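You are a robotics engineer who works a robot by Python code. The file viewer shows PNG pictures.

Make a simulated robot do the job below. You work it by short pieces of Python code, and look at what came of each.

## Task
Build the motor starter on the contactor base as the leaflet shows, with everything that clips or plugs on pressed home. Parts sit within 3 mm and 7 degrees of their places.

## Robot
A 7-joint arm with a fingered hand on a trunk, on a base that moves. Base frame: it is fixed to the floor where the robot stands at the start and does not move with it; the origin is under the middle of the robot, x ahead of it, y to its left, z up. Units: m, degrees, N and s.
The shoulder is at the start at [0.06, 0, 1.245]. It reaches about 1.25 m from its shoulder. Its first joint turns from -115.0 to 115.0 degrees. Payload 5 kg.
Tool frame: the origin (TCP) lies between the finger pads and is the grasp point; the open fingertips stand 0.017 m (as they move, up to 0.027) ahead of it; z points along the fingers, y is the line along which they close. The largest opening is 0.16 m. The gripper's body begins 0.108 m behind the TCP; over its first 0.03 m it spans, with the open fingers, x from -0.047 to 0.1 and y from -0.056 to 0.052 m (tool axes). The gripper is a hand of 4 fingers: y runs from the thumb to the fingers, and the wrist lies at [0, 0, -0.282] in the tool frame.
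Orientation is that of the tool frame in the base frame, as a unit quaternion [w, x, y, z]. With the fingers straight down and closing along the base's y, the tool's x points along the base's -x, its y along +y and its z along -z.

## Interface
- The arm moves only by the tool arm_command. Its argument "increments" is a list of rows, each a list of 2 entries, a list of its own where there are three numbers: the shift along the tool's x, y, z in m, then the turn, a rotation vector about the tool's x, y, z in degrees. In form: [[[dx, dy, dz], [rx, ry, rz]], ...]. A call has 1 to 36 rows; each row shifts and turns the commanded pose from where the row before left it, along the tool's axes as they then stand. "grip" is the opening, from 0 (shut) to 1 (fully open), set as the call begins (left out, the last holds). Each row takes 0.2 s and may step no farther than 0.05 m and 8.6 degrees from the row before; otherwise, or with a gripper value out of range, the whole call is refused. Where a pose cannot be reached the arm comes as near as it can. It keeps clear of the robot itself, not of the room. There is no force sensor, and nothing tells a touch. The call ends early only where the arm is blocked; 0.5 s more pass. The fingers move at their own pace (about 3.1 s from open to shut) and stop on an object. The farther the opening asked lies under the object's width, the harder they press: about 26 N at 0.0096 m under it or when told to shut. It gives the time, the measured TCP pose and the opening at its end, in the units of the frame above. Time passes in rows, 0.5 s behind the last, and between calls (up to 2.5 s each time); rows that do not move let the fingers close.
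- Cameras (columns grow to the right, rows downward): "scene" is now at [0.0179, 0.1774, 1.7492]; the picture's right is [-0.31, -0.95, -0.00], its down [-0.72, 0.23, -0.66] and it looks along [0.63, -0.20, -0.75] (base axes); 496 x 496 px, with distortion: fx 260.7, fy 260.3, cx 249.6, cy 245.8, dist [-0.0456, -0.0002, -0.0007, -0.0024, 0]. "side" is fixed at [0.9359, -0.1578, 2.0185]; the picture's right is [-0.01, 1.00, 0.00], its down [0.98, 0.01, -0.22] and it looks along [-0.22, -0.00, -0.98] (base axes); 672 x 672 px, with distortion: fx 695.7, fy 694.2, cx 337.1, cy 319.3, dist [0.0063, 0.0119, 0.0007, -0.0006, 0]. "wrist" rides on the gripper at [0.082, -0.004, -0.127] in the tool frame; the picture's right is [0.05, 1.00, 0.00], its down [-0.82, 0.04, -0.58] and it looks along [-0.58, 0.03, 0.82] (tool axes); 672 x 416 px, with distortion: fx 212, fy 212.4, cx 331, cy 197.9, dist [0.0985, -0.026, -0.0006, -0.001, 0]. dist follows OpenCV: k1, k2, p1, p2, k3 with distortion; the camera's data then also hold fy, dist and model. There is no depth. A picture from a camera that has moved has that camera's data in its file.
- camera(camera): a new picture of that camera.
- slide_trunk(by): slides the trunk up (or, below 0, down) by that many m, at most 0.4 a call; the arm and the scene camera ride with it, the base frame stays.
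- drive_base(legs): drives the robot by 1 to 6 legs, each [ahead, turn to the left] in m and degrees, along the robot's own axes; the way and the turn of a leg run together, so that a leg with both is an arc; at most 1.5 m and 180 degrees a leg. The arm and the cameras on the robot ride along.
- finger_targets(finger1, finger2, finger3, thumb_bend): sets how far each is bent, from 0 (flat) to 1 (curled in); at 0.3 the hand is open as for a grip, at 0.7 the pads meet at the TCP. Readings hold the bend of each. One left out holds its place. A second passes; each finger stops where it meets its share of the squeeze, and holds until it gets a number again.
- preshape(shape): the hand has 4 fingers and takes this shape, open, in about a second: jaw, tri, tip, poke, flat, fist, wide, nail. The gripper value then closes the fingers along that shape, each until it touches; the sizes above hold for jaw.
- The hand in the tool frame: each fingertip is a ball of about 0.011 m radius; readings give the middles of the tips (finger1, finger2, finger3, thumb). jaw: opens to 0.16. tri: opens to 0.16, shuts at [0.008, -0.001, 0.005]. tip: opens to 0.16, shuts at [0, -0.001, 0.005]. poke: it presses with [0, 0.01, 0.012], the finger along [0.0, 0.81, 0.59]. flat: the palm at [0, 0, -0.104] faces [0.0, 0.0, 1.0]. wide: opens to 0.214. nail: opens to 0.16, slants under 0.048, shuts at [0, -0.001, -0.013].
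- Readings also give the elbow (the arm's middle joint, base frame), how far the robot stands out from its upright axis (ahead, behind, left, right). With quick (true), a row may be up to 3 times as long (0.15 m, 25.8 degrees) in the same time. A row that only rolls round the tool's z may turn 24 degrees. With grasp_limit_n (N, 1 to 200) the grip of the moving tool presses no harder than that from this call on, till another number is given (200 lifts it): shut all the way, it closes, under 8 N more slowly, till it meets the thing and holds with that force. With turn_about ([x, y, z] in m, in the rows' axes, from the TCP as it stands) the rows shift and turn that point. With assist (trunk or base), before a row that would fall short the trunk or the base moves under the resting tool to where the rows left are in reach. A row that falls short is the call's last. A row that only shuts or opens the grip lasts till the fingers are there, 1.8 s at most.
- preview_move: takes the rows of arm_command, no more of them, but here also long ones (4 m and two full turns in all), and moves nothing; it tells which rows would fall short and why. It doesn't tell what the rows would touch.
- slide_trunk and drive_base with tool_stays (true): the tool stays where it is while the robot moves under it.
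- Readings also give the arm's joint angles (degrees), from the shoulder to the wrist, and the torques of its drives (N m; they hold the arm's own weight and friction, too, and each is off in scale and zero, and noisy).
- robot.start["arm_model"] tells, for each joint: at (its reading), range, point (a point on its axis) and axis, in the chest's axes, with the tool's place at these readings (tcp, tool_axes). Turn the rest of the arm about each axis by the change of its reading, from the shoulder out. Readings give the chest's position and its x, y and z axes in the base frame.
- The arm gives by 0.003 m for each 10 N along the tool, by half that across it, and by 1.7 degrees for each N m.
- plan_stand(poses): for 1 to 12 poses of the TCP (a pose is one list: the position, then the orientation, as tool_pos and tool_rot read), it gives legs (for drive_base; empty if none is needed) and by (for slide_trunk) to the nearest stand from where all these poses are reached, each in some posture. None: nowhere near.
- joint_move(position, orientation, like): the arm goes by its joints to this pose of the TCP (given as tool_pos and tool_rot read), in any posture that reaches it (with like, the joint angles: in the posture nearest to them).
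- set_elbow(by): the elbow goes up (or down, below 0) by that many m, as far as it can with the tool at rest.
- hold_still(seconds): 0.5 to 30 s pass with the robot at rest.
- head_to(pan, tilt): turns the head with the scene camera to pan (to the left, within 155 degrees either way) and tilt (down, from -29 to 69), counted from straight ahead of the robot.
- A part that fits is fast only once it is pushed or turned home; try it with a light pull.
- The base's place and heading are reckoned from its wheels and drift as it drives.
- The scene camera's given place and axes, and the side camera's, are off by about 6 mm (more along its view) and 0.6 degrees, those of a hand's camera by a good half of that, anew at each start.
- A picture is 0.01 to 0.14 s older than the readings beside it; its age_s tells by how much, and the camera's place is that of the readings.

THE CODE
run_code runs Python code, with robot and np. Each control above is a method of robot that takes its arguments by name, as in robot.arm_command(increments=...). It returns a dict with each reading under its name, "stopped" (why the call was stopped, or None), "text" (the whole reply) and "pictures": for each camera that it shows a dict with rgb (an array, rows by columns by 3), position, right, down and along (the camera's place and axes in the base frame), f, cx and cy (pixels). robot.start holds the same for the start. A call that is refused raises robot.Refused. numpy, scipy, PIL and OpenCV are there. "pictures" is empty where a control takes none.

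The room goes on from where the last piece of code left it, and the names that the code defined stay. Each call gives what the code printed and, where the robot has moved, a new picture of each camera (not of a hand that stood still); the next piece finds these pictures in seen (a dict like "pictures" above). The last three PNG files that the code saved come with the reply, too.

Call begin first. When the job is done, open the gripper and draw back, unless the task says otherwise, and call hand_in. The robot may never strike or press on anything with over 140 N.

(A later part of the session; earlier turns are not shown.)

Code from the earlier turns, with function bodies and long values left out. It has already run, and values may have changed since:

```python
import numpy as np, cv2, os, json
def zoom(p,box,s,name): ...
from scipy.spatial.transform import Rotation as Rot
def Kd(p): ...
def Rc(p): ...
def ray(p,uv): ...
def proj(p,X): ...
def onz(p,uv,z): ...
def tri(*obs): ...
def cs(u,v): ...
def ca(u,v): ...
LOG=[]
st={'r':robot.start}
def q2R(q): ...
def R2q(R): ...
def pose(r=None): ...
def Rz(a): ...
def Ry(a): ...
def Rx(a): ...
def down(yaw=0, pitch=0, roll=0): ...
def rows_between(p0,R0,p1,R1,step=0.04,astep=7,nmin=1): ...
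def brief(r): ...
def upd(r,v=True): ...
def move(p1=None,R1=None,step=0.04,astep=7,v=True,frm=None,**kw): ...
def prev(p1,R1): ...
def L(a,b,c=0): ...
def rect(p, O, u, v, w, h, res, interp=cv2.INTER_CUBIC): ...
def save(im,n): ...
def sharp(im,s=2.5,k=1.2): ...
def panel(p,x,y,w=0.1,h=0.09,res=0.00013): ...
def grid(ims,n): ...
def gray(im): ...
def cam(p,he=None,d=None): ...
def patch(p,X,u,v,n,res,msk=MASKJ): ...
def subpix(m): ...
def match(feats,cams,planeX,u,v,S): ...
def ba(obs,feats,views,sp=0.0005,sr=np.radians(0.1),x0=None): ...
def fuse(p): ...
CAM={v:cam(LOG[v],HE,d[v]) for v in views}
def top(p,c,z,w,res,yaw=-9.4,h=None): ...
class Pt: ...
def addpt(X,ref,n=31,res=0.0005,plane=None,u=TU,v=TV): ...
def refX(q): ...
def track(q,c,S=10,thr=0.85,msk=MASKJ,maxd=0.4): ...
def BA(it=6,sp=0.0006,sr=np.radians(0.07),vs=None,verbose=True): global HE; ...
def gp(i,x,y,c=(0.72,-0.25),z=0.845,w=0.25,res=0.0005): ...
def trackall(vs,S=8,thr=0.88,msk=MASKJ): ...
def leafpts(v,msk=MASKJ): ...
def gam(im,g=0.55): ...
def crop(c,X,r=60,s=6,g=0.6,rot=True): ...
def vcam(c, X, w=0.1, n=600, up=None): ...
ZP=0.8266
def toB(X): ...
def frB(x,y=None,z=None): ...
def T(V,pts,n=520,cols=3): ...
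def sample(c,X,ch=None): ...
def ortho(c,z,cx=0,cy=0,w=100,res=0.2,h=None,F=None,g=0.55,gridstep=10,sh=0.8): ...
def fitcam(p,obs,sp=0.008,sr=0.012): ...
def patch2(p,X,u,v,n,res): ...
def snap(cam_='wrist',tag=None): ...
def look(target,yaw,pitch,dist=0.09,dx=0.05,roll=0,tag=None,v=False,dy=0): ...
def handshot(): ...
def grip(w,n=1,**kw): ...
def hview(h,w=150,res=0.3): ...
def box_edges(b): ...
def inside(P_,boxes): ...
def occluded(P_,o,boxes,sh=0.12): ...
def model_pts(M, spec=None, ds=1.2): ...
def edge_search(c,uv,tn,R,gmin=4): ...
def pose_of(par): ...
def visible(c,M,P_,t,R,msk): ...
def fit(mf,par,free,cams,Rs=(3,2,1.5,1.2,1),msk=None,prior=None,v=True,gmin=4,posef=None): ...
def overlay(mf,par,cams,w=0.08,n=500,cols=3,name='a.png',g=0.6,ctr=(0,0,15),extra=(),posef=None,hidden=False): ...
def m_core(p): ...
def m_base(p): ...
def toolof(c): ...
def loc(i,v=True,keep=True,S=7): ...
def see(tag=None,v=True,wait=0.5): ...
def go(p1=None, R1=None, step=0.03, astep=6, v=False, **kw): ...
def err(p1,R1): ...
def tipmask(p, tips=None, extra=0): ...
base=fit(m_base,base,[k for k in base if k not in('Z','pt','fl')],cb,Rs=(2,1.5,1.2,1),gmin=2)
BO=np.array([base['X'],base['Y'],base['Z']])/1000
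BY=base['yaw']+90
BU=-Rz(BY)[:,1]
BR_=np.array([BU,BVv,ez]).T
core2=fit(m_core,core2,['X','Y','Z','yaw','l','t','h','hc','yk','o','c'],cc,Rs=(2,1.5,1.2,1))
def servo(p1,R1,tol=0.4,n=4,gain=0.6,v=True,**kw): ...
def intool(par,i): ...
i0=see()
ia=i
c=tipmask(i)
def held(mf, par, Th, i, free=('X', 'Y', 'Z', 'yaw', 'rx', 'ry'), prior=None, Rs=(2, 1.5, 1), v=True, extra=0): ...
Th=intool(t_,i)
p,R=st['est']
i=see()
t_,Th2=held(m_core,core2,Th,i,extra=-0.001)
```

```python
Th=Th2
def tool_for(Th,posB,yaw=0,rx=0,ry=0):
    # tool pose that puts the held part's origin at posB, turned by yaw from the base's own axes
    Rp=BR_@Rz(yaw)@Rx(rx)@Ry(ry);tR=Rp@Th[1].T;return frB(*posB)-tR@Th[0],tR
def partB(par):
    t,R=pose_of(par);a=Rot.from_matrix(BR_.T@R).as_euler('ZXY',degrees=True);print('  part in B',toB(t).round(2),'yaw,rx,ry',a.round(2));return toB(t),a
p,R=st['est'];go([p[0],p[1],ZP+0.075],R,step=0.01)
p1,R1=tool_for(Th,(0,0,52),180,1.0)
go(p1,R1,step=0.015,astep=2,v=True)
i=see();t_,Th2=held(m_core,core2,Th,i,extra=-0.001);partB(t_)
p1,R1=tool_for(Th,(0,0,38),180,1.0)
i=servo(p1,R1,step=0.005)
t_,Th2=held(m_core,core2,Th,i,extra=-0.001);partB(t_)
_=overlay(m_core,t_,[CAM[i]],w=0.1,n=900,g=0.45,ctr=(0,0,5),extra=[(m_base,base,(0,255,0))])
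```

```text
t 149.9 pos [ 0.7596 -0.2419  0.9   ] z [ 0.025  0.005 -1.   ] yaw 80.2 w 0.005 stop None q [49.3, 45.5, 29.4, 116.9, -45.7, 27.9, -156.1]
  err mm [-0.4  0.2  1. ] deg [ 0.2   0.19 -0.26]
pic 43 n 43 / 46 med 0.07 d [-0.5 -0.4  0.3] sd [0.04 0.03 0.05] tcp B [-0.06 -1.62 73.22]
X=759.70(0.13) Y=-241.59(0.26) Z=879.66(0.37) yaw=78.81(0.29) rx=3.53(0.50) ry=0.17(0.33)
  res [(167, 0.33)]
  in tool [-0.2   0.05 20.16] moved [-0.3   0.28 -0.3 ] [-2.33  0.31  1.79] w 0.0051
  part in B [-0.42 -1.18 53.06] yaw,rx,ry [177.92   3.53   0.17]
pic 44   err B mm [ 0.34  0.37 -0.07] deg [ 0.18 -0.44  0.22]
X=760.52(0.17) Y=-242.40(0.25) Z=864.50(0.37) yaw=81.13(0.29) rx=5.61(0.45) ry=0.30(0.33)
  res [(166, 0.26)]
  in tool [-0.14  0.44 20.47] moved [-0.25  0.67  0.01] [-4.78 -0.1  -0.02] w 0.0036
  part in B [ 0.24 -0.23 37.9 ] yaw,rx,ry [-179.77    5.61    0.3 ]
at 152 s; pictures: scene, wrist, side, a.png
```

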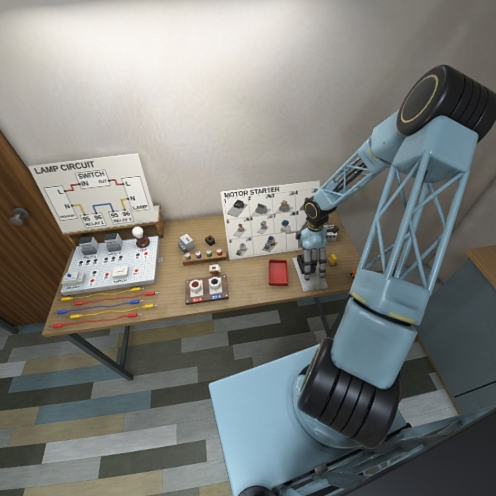

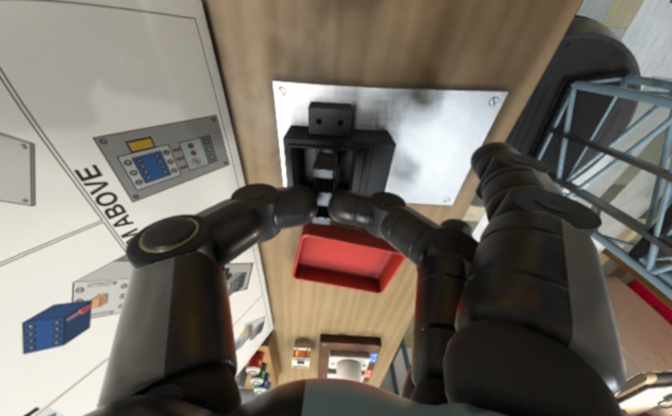

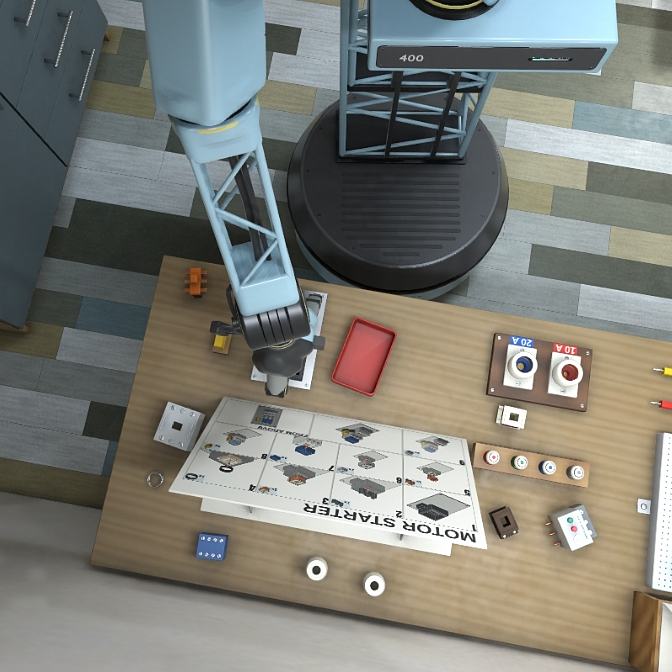

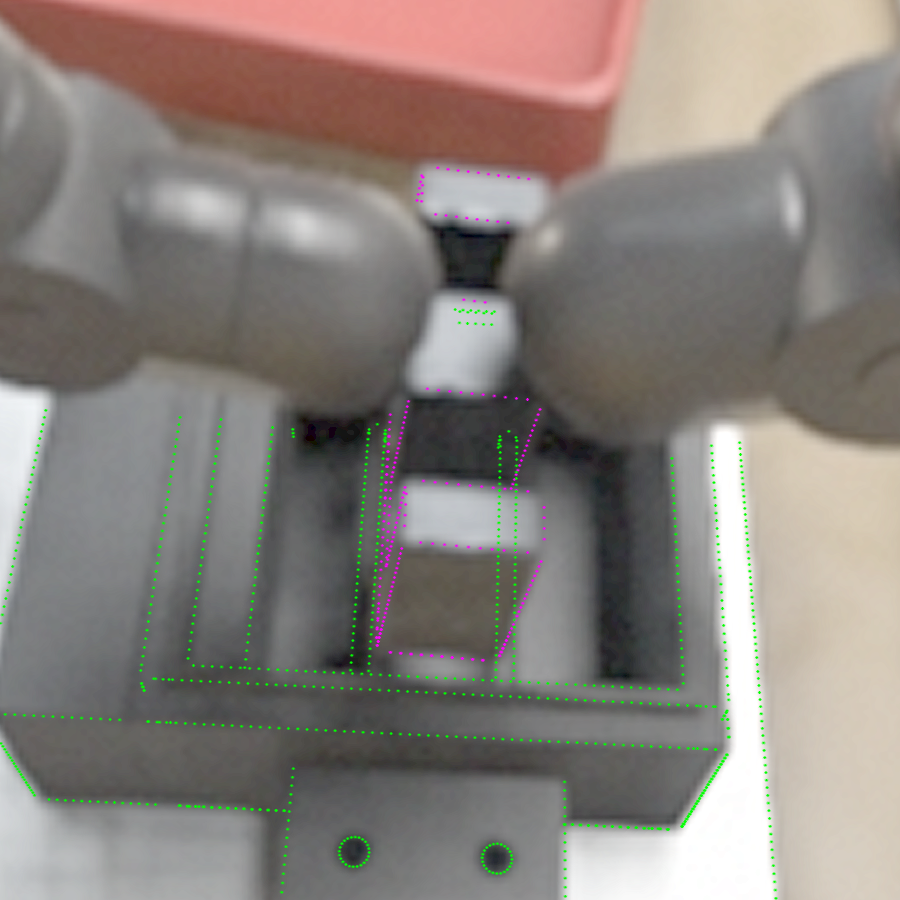

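```python
def rawcrop(i,box=(296,145,356,232),s=8,g=0.5):
    x0,y0,x1,y1=box;im=cv2.resize(LOG[i]['rgb'][y0:y1,x0:x1],None,fx=s,fy=s,interpolation=cv2.INTER_CUBIC)[::-1,::-1]
    im=np.ascontiguousarray(sharp(gam(im,g),6,0.8))
    for x in range(0,im.shape[1],40):
        for y in range(0,im.shape[0],40): cv2.drawMarker(im,(x,y),(0,255,255),cv2.MARKER_CROSS,4,1)
    cv2.putText(im,str(i),(5,25),0,0.8,(255,255,0),2);return im
save(grid([rawcrop(i) for i in (39,40,41,42,43,44)],3),'a.png')
for i in (40,41,42,43,44): print(LOG[i]['tips'])
```

```text
[[0.0296, 0.1002, 0.0021], [-0.0009, 0.0126, -0.0107], [-0.0296, 0.1011, 0.0016], [0.0, -0.0166, -0.013]]
[[0.0296, 0.1002, 0.0021], [0.0002, 0.0113, -0.0111], [-0.0296, 0.1011, 0.0016], [0.0, -0.0166, -0.013]]
[[0.0296, 0.1002, 0.0021], [0.0002, 0.0113, -0.0111], [-0.0296, 0.1011, 0.0016], [0.0, -0.0166, -0.013]]
[[0.0296, 0.1002, 0.0021], [0.0001, 0.0107, -0.0119], [-0.0296, 0.1011, 0.0016], [-0.0007, -0.0184, -0.0137]]
[[0.0296, 0.1002, 0.0021], [0.0, 0.0117, -0.0112], [-0.0296, 0.1011, 0.0016], [-0.0007, -0.0184, -0.0137]]
at 152 s; pictures: a.png
```

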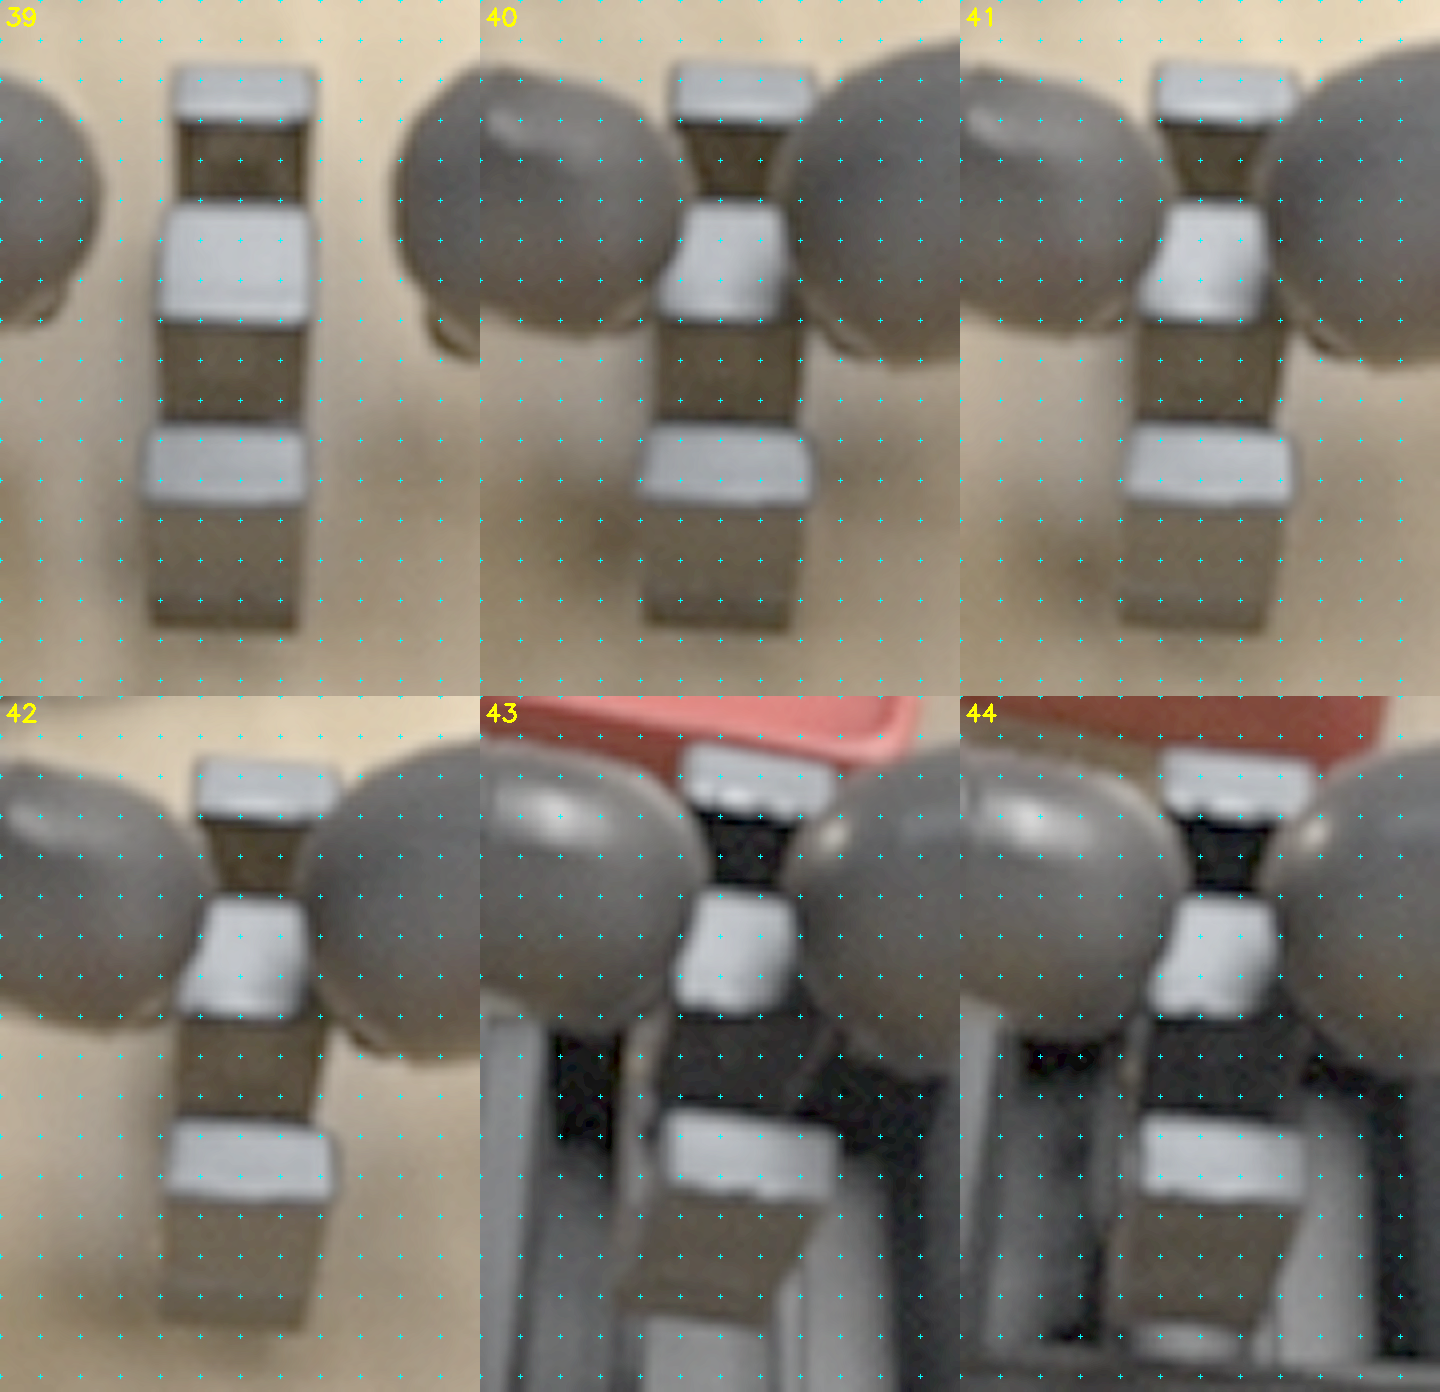

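```python
Th=Th2
p,R=st['est'];go(p-BU*0.0002+[0,0,-0.023],R,step=0.006)
i=see(wait=0);t_,Th2=held(m_core,core2,Th,i,extra=-0.001,prior=dict(Z=0.5));partB(t_)
_=overlay(m_core,t_,[CAM[i]],w=0.08,n=800,g=0.45,ctr=(0,0,10),extra=[(m_base,base,(0,255,0))])
save(grid([rawcrop(k) for k in (42,44,i)],3),'b.png')
```

```text
pic 45 n 29 / 31 med 0.11 d [ 0.6 -0.1  0.5] sd [0.05 0.03 0.05] tcp B [ 0.92 -0.98 35.79]
X=759.58(0.19) Y=-243.62(0.45) Z=842.01(0.44) yaw=80.97(0.41) rx=6.09(0.53) ry=1.48(0.50)
  res [(127, 0.29)]
  in tool [ 0.67  0.59 20.37] moved [ 0.81  0.15 -0.1 ] [-0.43  1.23  0.01] w 0.0036
  part in B [ 1.6  -0.97 15.41] yaw,rx,ry [-179.92    6.09    1.48]
at 153 s; pictures: scene, wrist, side, a.png, b.png
```

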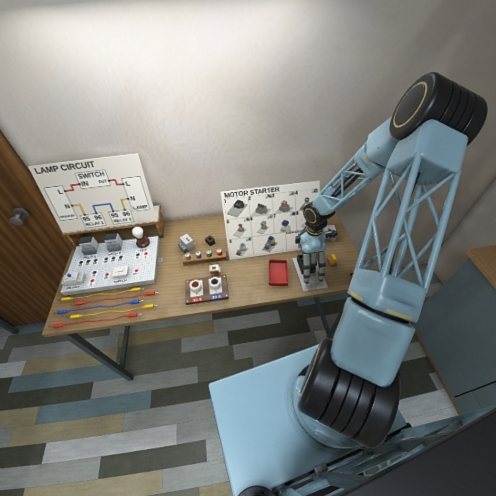

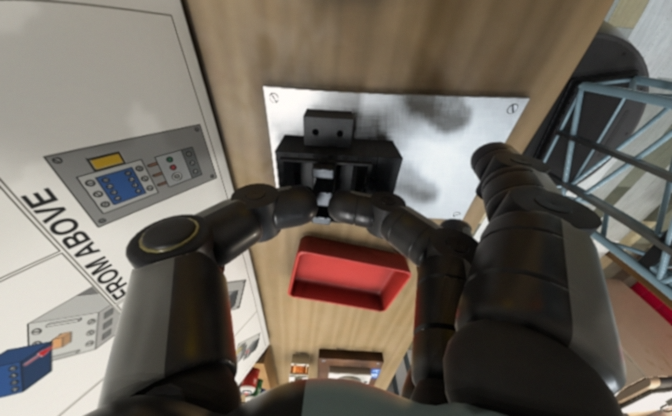

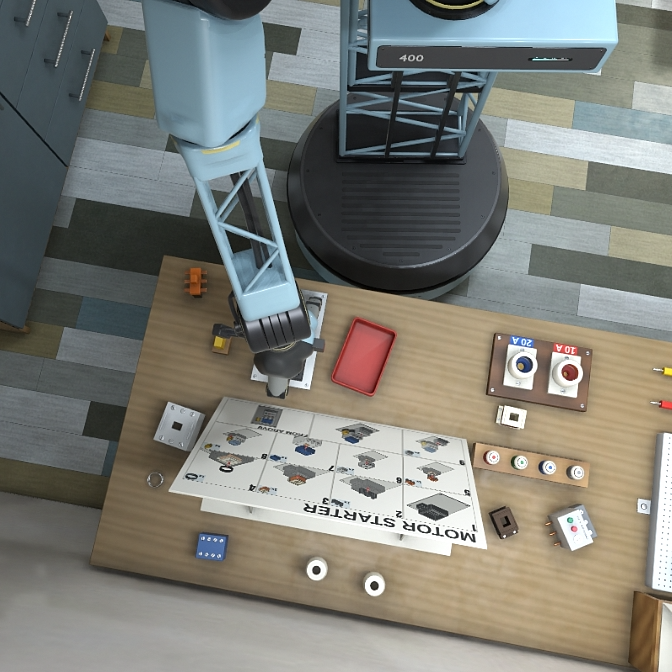

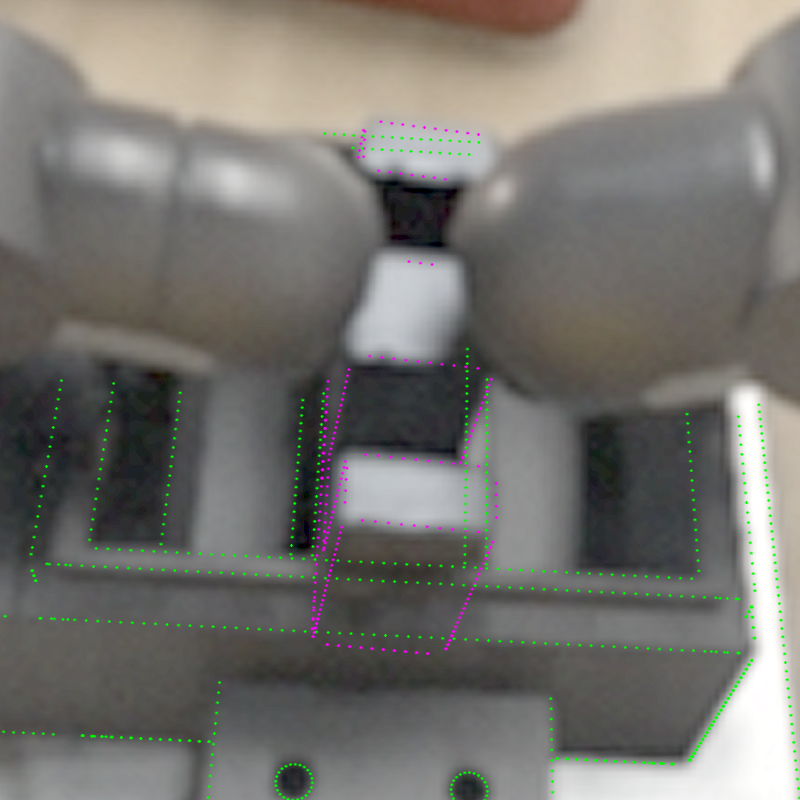

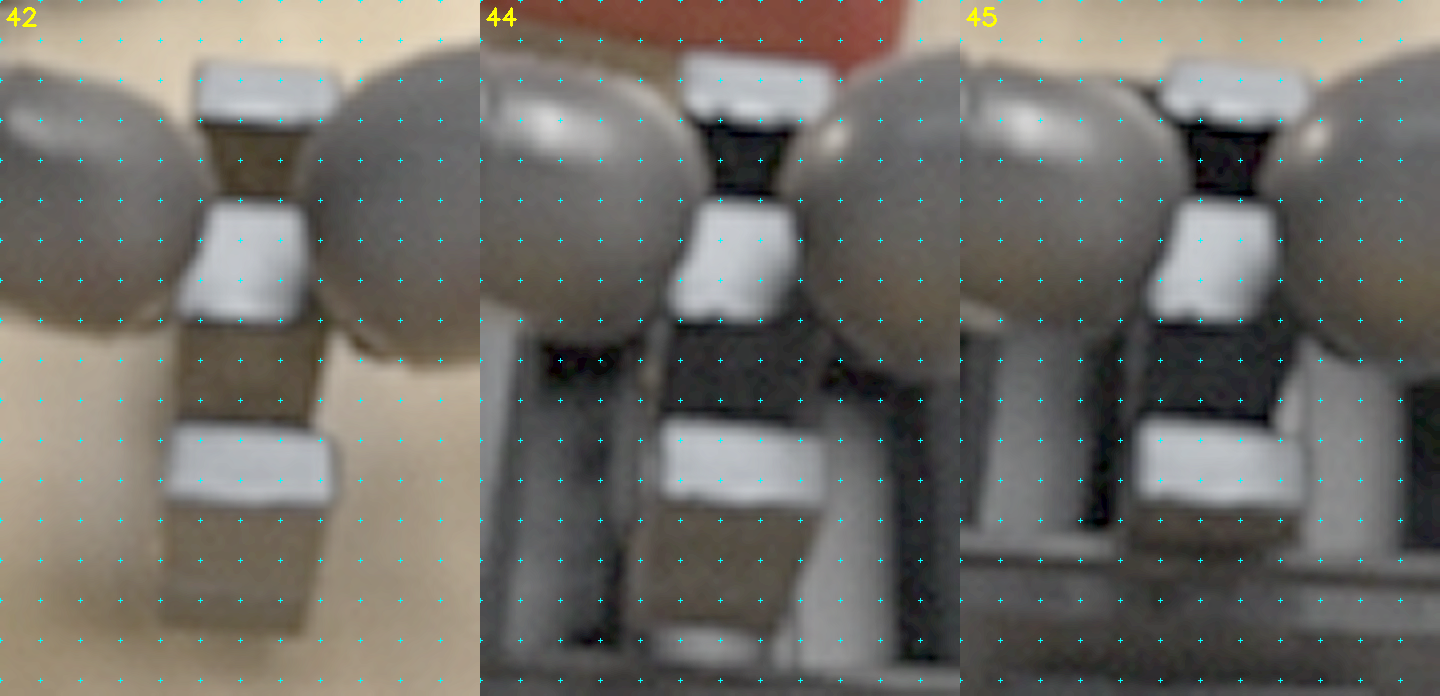

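```python
def where(Th,i):
    tp,tR=toolof(CAM[i]);b=toB(tp+tR@Th[0]);a=Rot.from_matrix(BR_.T@tR@Th[1]).as_euler('ZXY',degrees=True);print('  held part in B',b.round(2),'yaw,rx,ry',a.round(2));return b
def nudge(d,**kw):
    p,R=st['est'];return go(p+BR_@np.array(d,float)/1000,R,**kw)
b=where(Th,i);nudge([-0.6*b[0],0.6*(-0.15-b[1]),11.5-b[2]],step=0.002)
i=see();b=where(Th,i)
save(grid([rawcrop(k) for k in (44,45,i)],3),'b.png')
```

```text
held part in B [ 0.79 -0.81 15.32] yaw,rx,ry [-179.75    5.65    0.25]
pic 46 n 25 / 27 med 0.07 d [ 0.4  0.6 -0.2] sd [0.04 0.03 0.05] tcp B [ 0.06 -1.23 32.08]
  held part in B [-0.05 -1.04 11.6 ] yaw,rx,ry [-179.74    5.58    0.3 ]
at 154 s; pictures: scene, wrist, side, b.png
```

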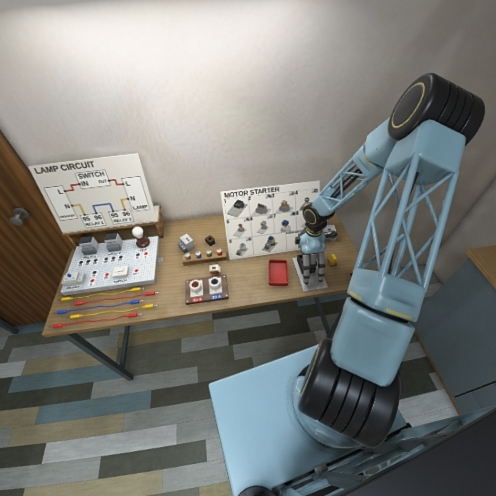

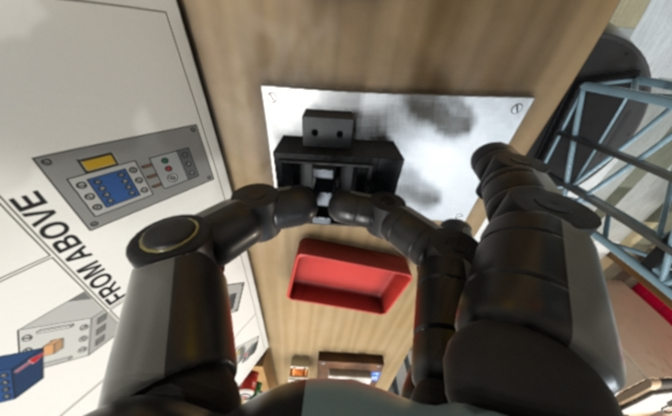

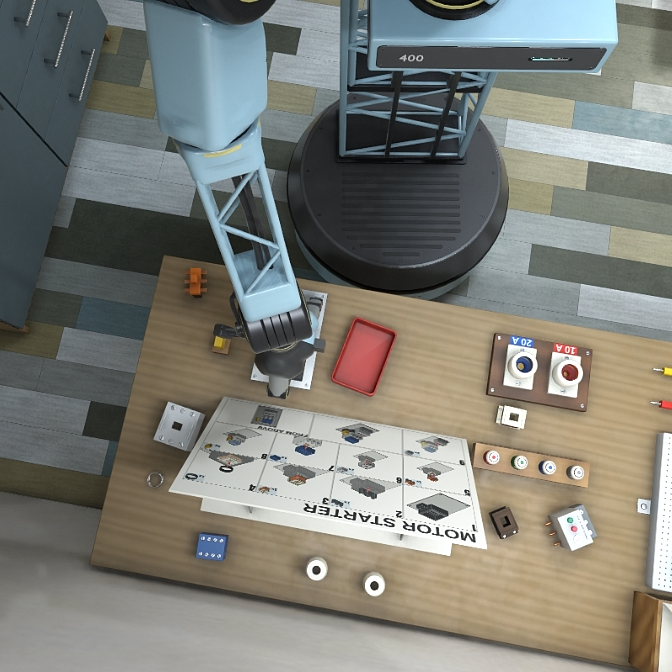

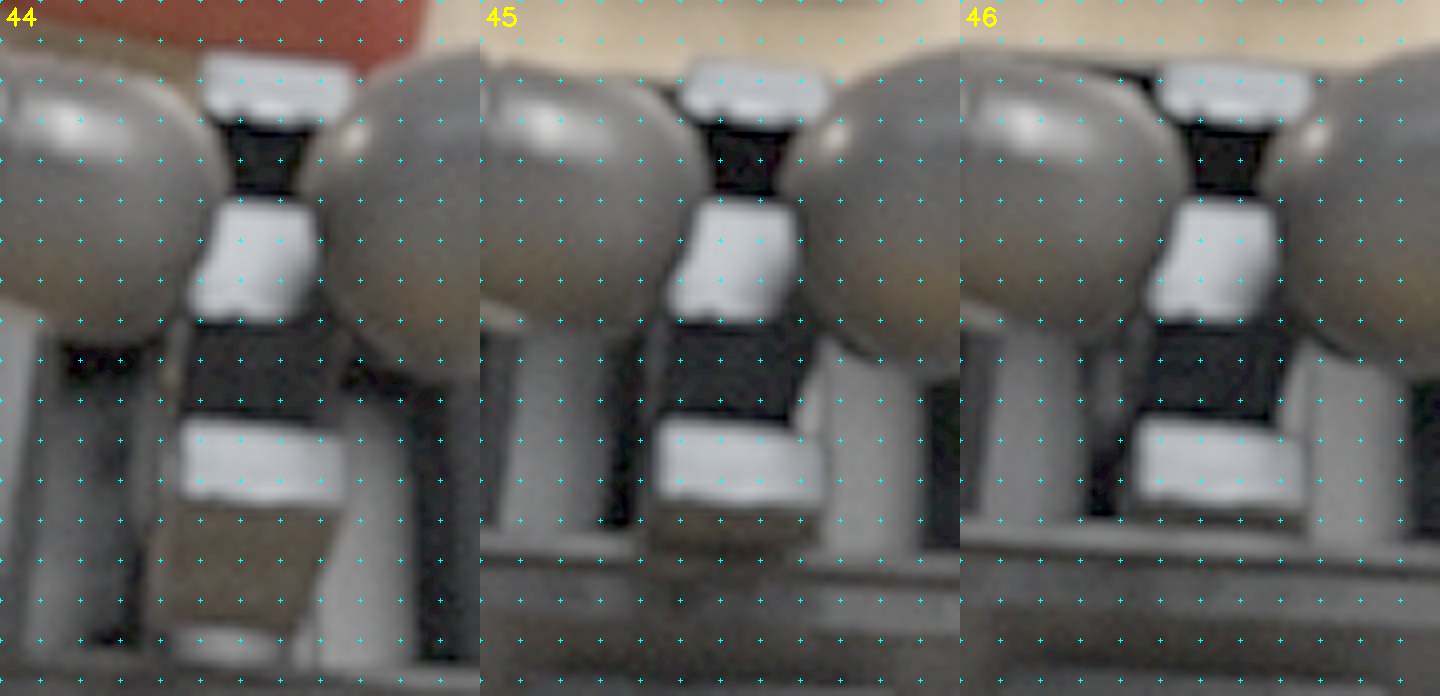

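```python
for k in range(4):
    if abs(b[1]+0.15)<0.25 and abs(b[0])<0.4: break
    nudge([-0.5*b[0],0.65*(-0.15-b[1]),0]);i=see();b=where(Th,i)
ia=i
nudge([0,0,-1.6]);i=see();b=where(Th,i);print(st['r']['fingertips'],st['r']['joint torques'])
save(grid([rawcrop(k) for k in (46,ia,i)],3),'b.png')
```

```text
pic 47 n 27 / 29 med 0.08 d [-0.5 -0.4  0.5] sd [0.05 0.03 0.04] tcp B [ 0.37  0.16 32.21]
  held part in B [ 0.26  0.37 11.73] yaw,rx,ry [-179.75    5.56    0.3 ]
pic 48 n 27 / 29 med 0.08 d [-0.5 -0.4  0.5] sd [0.05 0.03 0.04] tcp B [ 0.37  0.12 32.17]
  held part in B [ 0.26  0.32 11.69] yaw,rx,ry [-179.75    5.55    0.3 ]
pic 49 n 28 / 29 med 0.08 d [-0.5 -0.4  0.5] sd [0.04 0.03 0.04] tcp B [ 0.38  0.14 32.18]
  held part in B [ 0.26  0.34 11.7 ] yaw,rx,ry [-179.75    5.55    0.3 ]
pic 50 n 26 / 27 med 0.07 d [-0.1  0.2  0.4] sd [0.04 0.04 0.05] tcp B [-0.45 -1.17 32.04]
  held part in B [-0.56 -0.97 11.57] yaw,rx,ry [-179.75    5.57    0.31]
pic 51 n 26 / 27 med 0.07 d [0.  0.6 0.1] sd [0.04 0.03 0.04] tcp B [-0.44 -0.98 30.59]
  held part in B [-0.55 -0.79 10.11] yaw,rx,ry [-179.73    5.58    0.3 ]
[[0.0296, 0.1002, 0.0021], [0.0001, 0.0124, -0.0111], [-0.0296, 0.1011, 0.0016], [-0.0007, -0.0184, -0.0137]] [-1.6, -40.81, 3.96, -5.1, 0.22, -0.03, -0.33]
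at 159 s; pictures: scene, wrist, side, b.png
```

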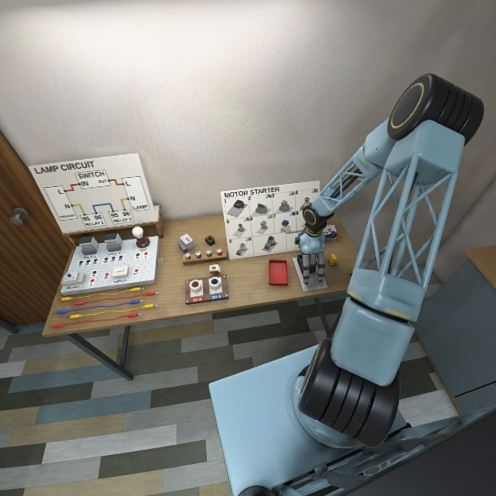

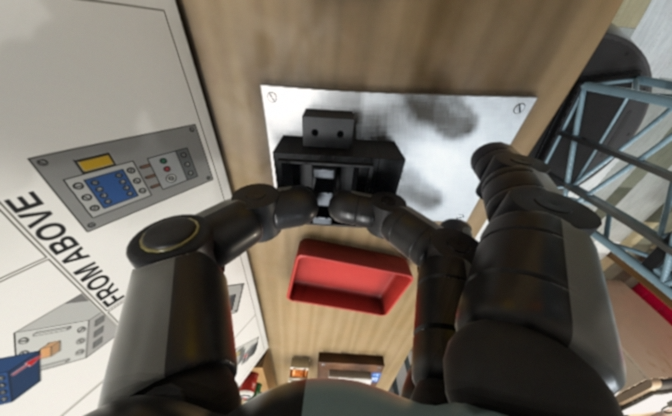

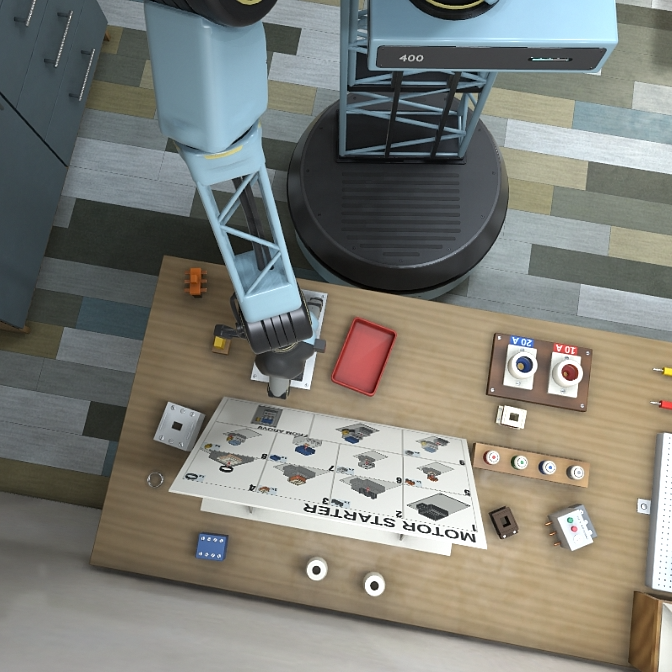

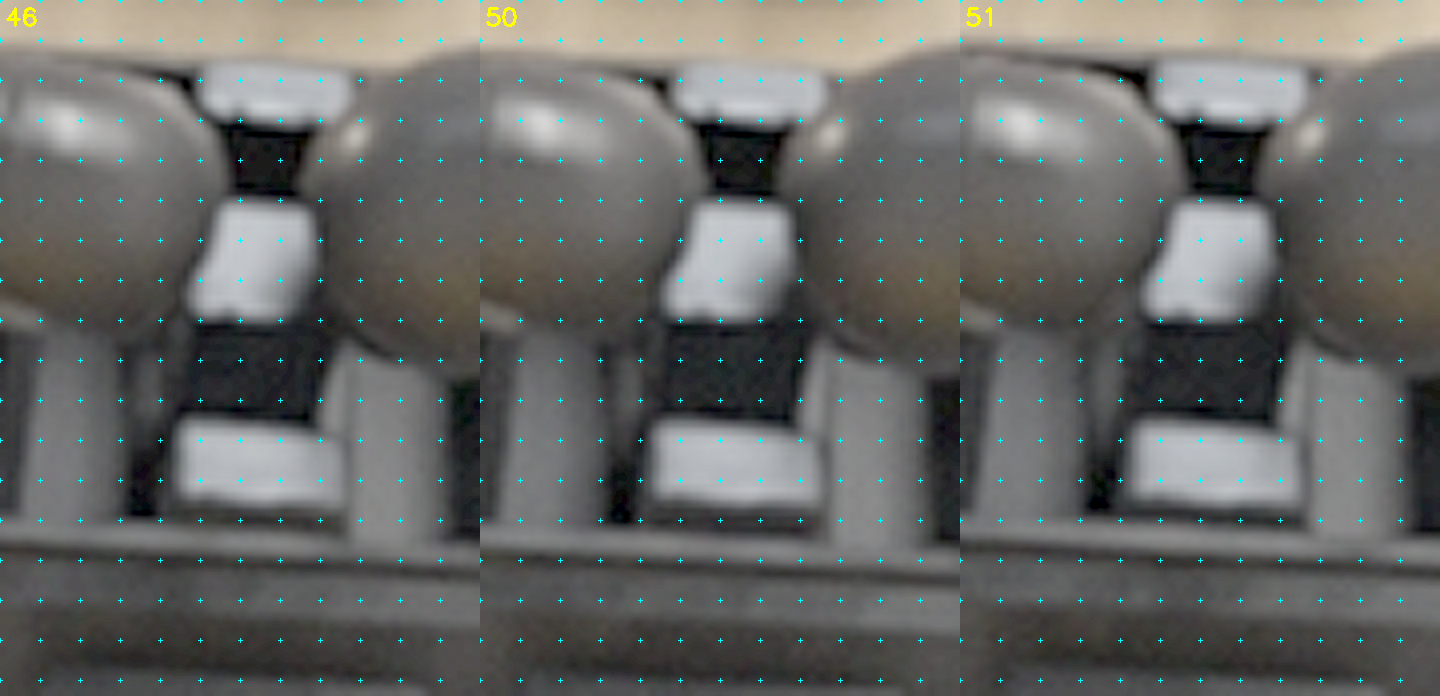

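```python
nudge([0.1,0.5,0]);i=see();b=where(Th,i);print(st['r']['fingertips'])
save(grid([rawcrop(k) for k in (44,51,i)],3),'b.png')
```

```text
pic 52 n 28 / 28 med 0.08 d [ 0.1 -0.2  0. ] sd [0.04 0.03 0.04] tcp B [-0.26 -0.26 30.59]
  held part in B [-0.38 -0.07 10.11] yaw,rx,ry [-179.74    5.58    0.3 ]
[[0.0296, 0.1002, 0.0021], [0.0001, 0.0124, -0.0111], [-0.0296, 0.1011, 0.0016], [-0.0007, -0.0184, -0.0137]]
at 160 s; pictures: scene, wrist, side, b.png
```

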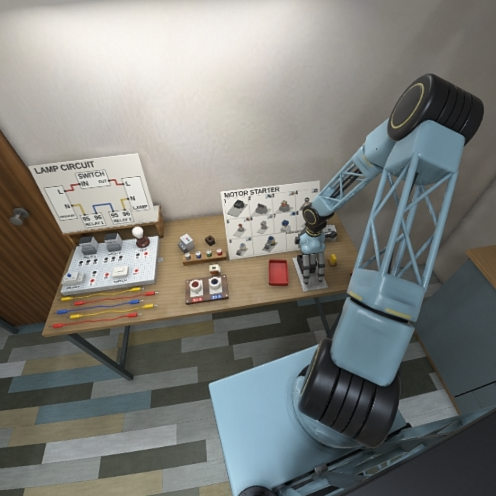

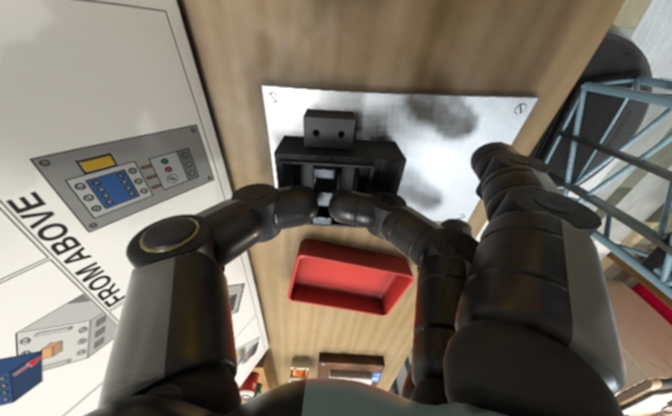

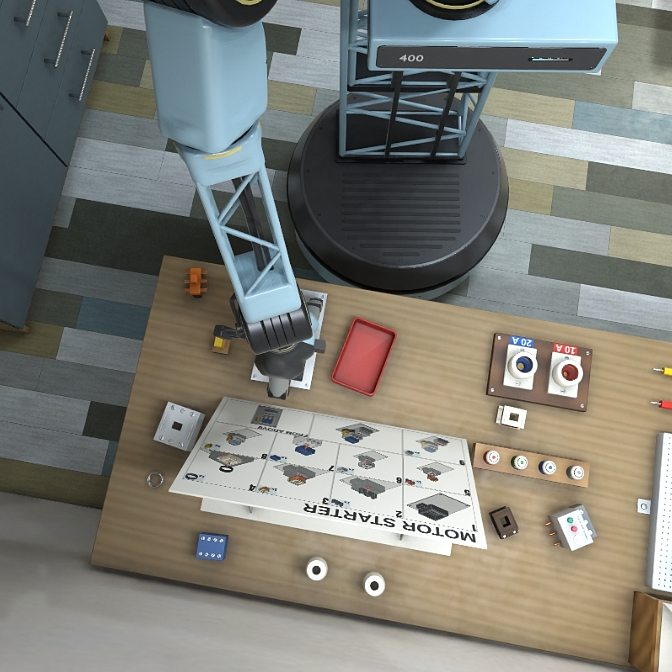

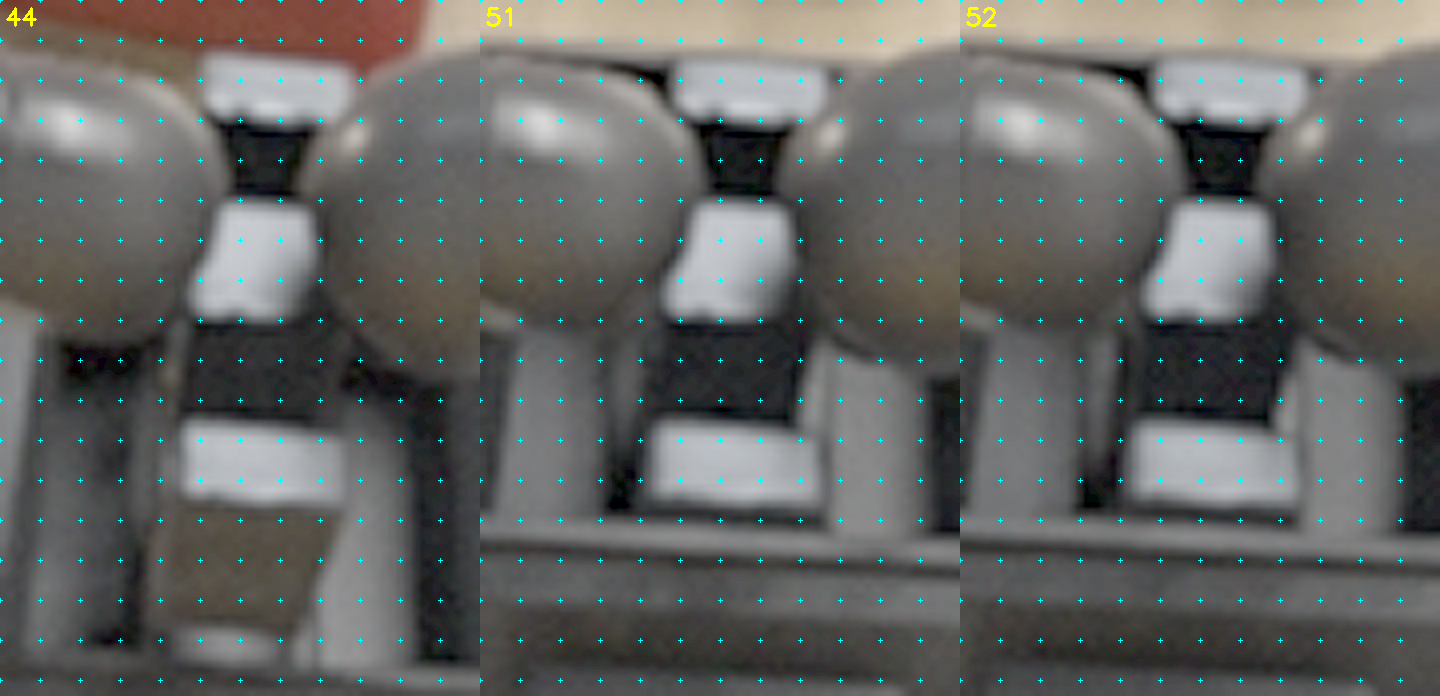

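```python
nudge([0.15,0.25,-1.5]);i=see();b=where(Th,i);print(st['r']['fingertips'],st['r']['joint torques'])
save(grid([rawcrop(k) for k in (51,52,i)],3),'b.png')
```

```text
pic 53 n 27 / 28 med 0.07 d [-0.3 -0.1  0.6] sd [0.04 0.03 0.05] tcp B [-0.18 -0.18 29.82]
  held part in B [-0.28 -0.01  9.35] yaw,rx,ry [-179.75    5.62    0.32]
[[0.0296, 0.1002, 0.0021], [0.0001, 0.0124, -0.0111], [-0.0296, 0.1011, 0.0016], [-0.0007, -0.0184, -0.0137]] [-2.15, -40.89, 4.6, -4.93, 0.3, 0.0, -0.45]
at 161 s; pictures: scene, wrist, side, b.png
```

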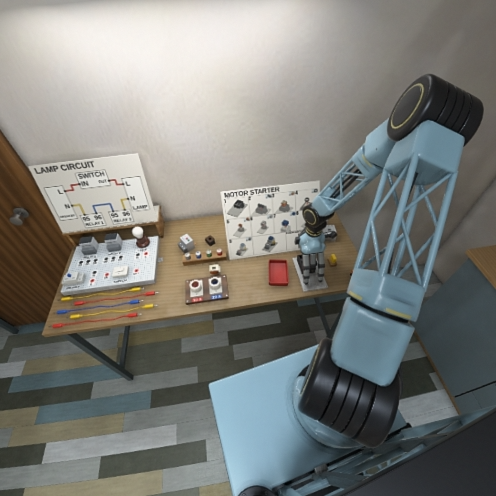

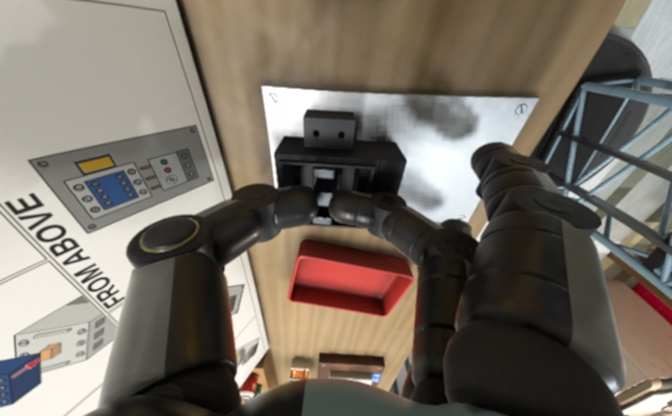

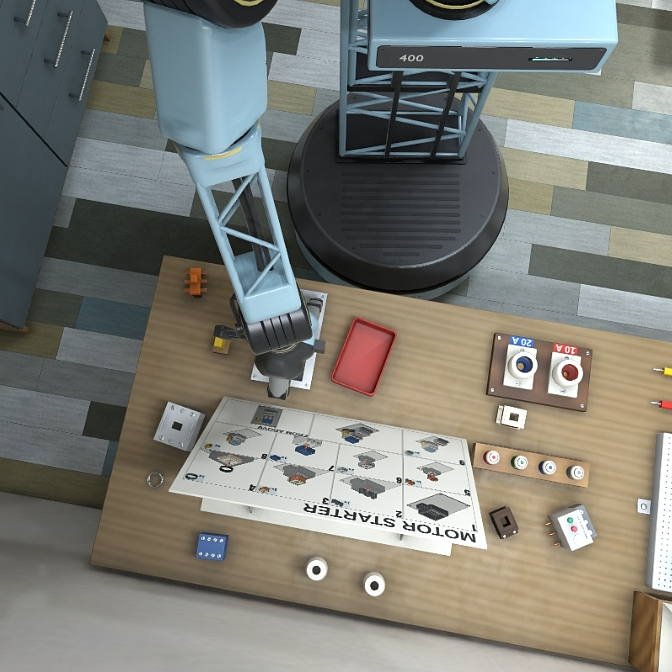

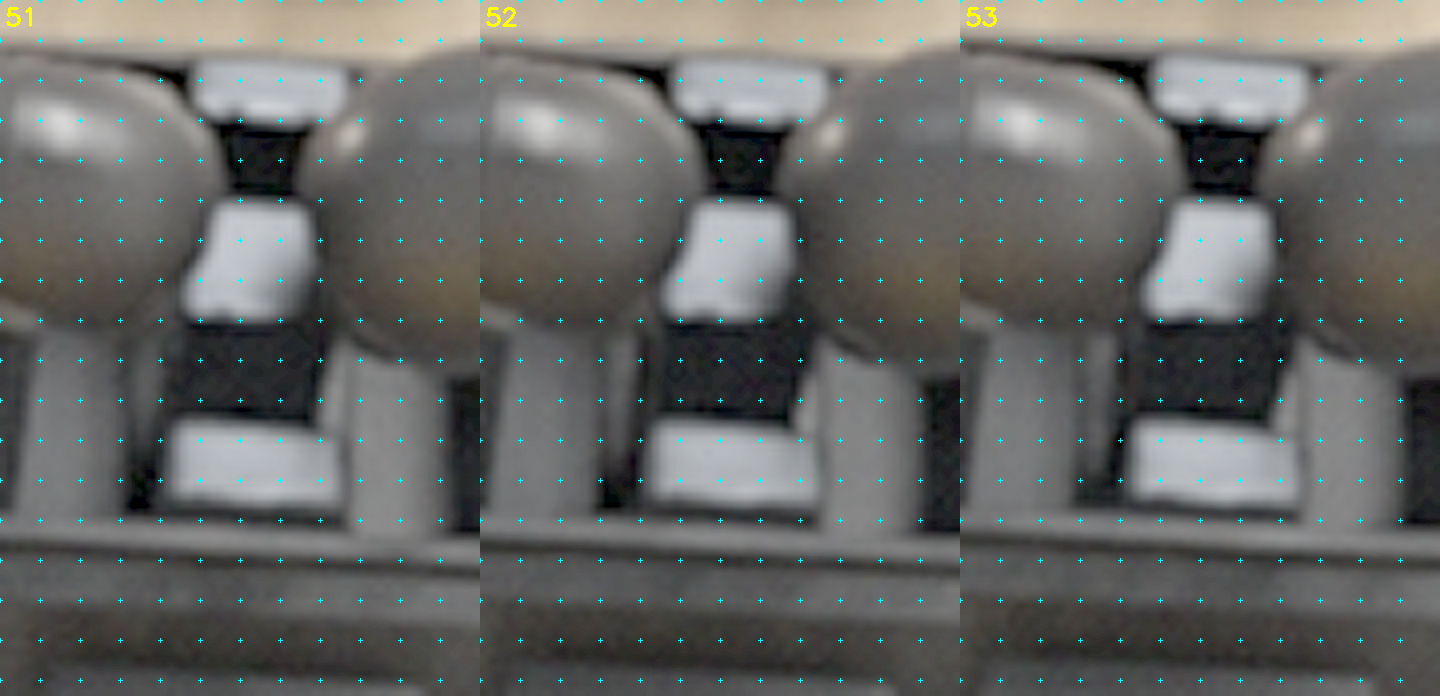

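```python
nudge([0,0,-1.2]);i=see();b=where(Th,i);print(st['r']['fingertips'],st['r']['joint torques'])
save(grid([rawcrop(k) for k in (52,53,i)],3),'b.png')
```

```text
pic 54 n 27 / 28 med 0.08 d [-0.3 -0.1  0.6] sd [0.04 0.03 0.05] tcp B [-0.15  0.13 29.69]
  held part in B [-0.26  0.29  9.22] yaw,rx,ry [-179.75    5.66    0.33]
[[0.0296, 0.1002, 0.0021], [0.0001, 0.0124, -0.0111], [-0.0296, 0.1011, 0.0016], [0.0003, -0.0169, -0.012]] [-1.33, -39.74, 4.28, -6.14, 0.11, -0.23, -0.36]
at 162 s; pictures: scene, wrist, side, b.png
```

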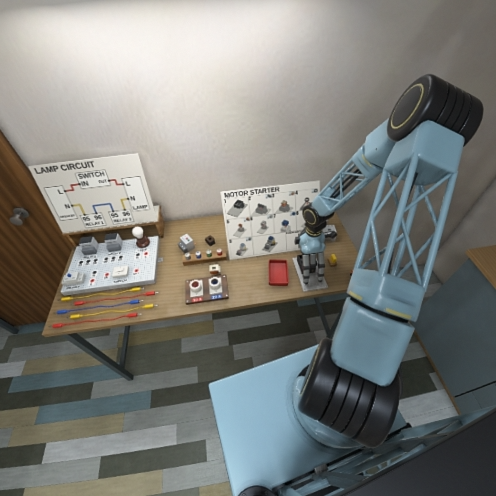

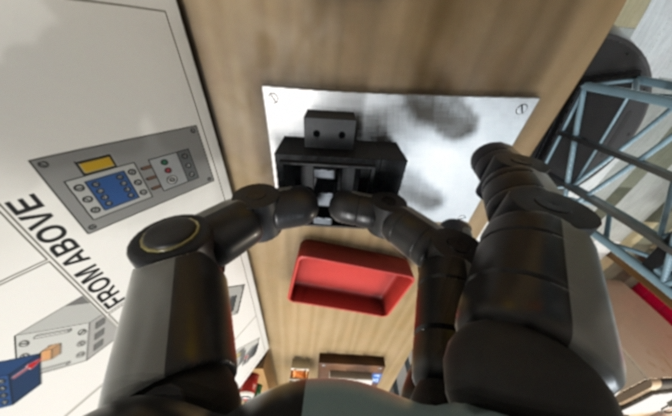

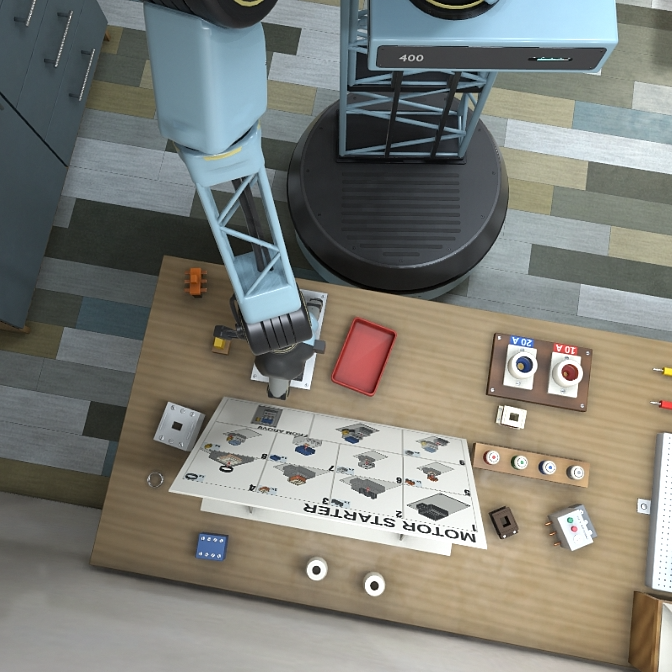

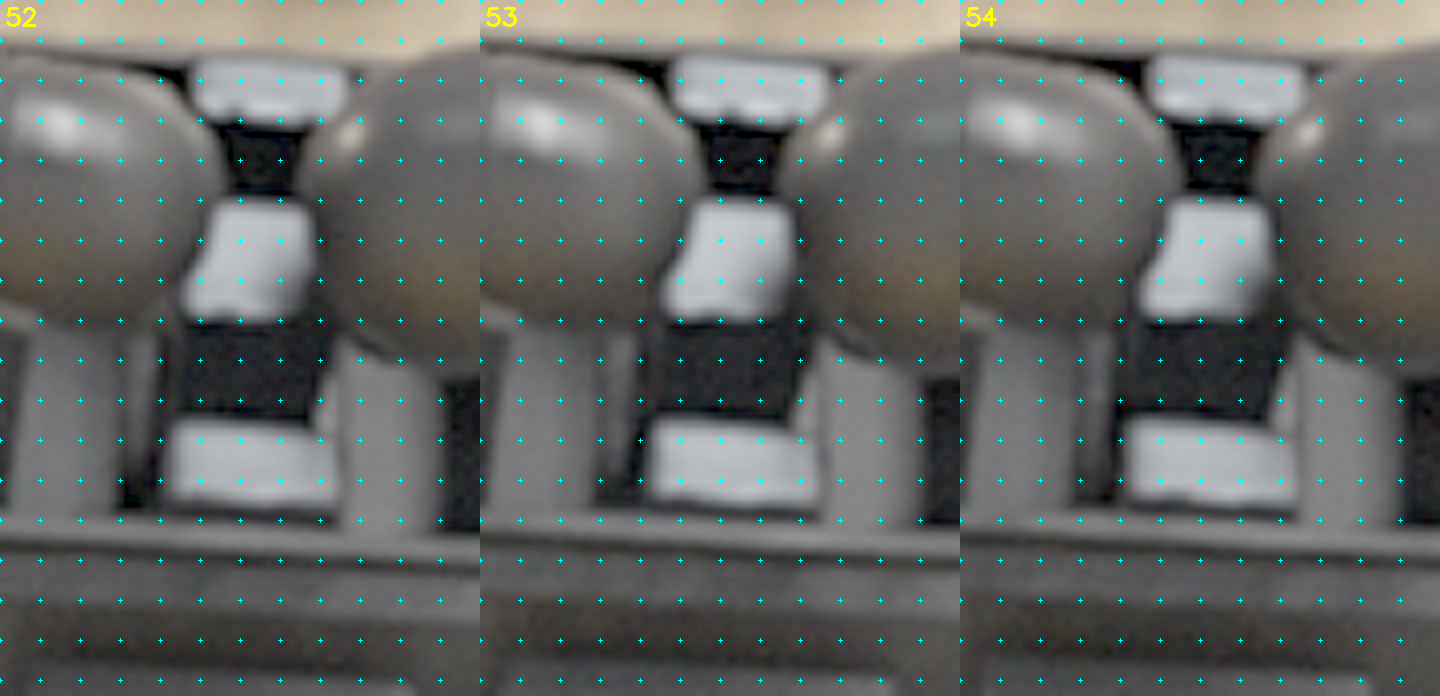

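```python
nudge([0,0,1.6]);i=see();b=where(Th,i)
ia=i
if abs(b[1]-0.25)<0.55 and abs(b[0])<0.7 and b[2]<10.3:
    grip(0.016,6);i=see()
    t_=dict(core2,X=BO[0]*1000,Y=BO[1]*1000,Z=ZP*1000+3.5,yaw=BY+90)
    _=overlay(m_core,t_,[CAM[i]],w=0.08,n=800,g=0.45,ctr=(0,0,20),extra=[(m_base,base,(0,255,0))])
save(grid([rawcrop(k) for k in (54,ia,i)],3),'b.png')
```

```text
pic 55 n 28 / 28 med 0.07 d [-0.3 -0.1  0.6] sd [0.04 0.03 0.05] tcp B [-0.14  0.05 29.87]
  held part in B [-0.25  0.21  9.39] yaw,rx,ry [-179.75    5.66    0.32]
w 0.0149 [[0.0298, 0.1255, -0.0147], [0.0001, 0.0169, -0.0118], [-0.0299, 0.124, -0.015], [0.0002, -0.0195, -0.0145]] None
pic 56 n 30 / 31 med 0.08 d [ 0.1 -0.2 -0.5] sd [0.04 0.03 0.04] tcp B [-0.15  0.43 30.24]
at 166 s; pictures: scene, wrist, side, a.png, b.png
```

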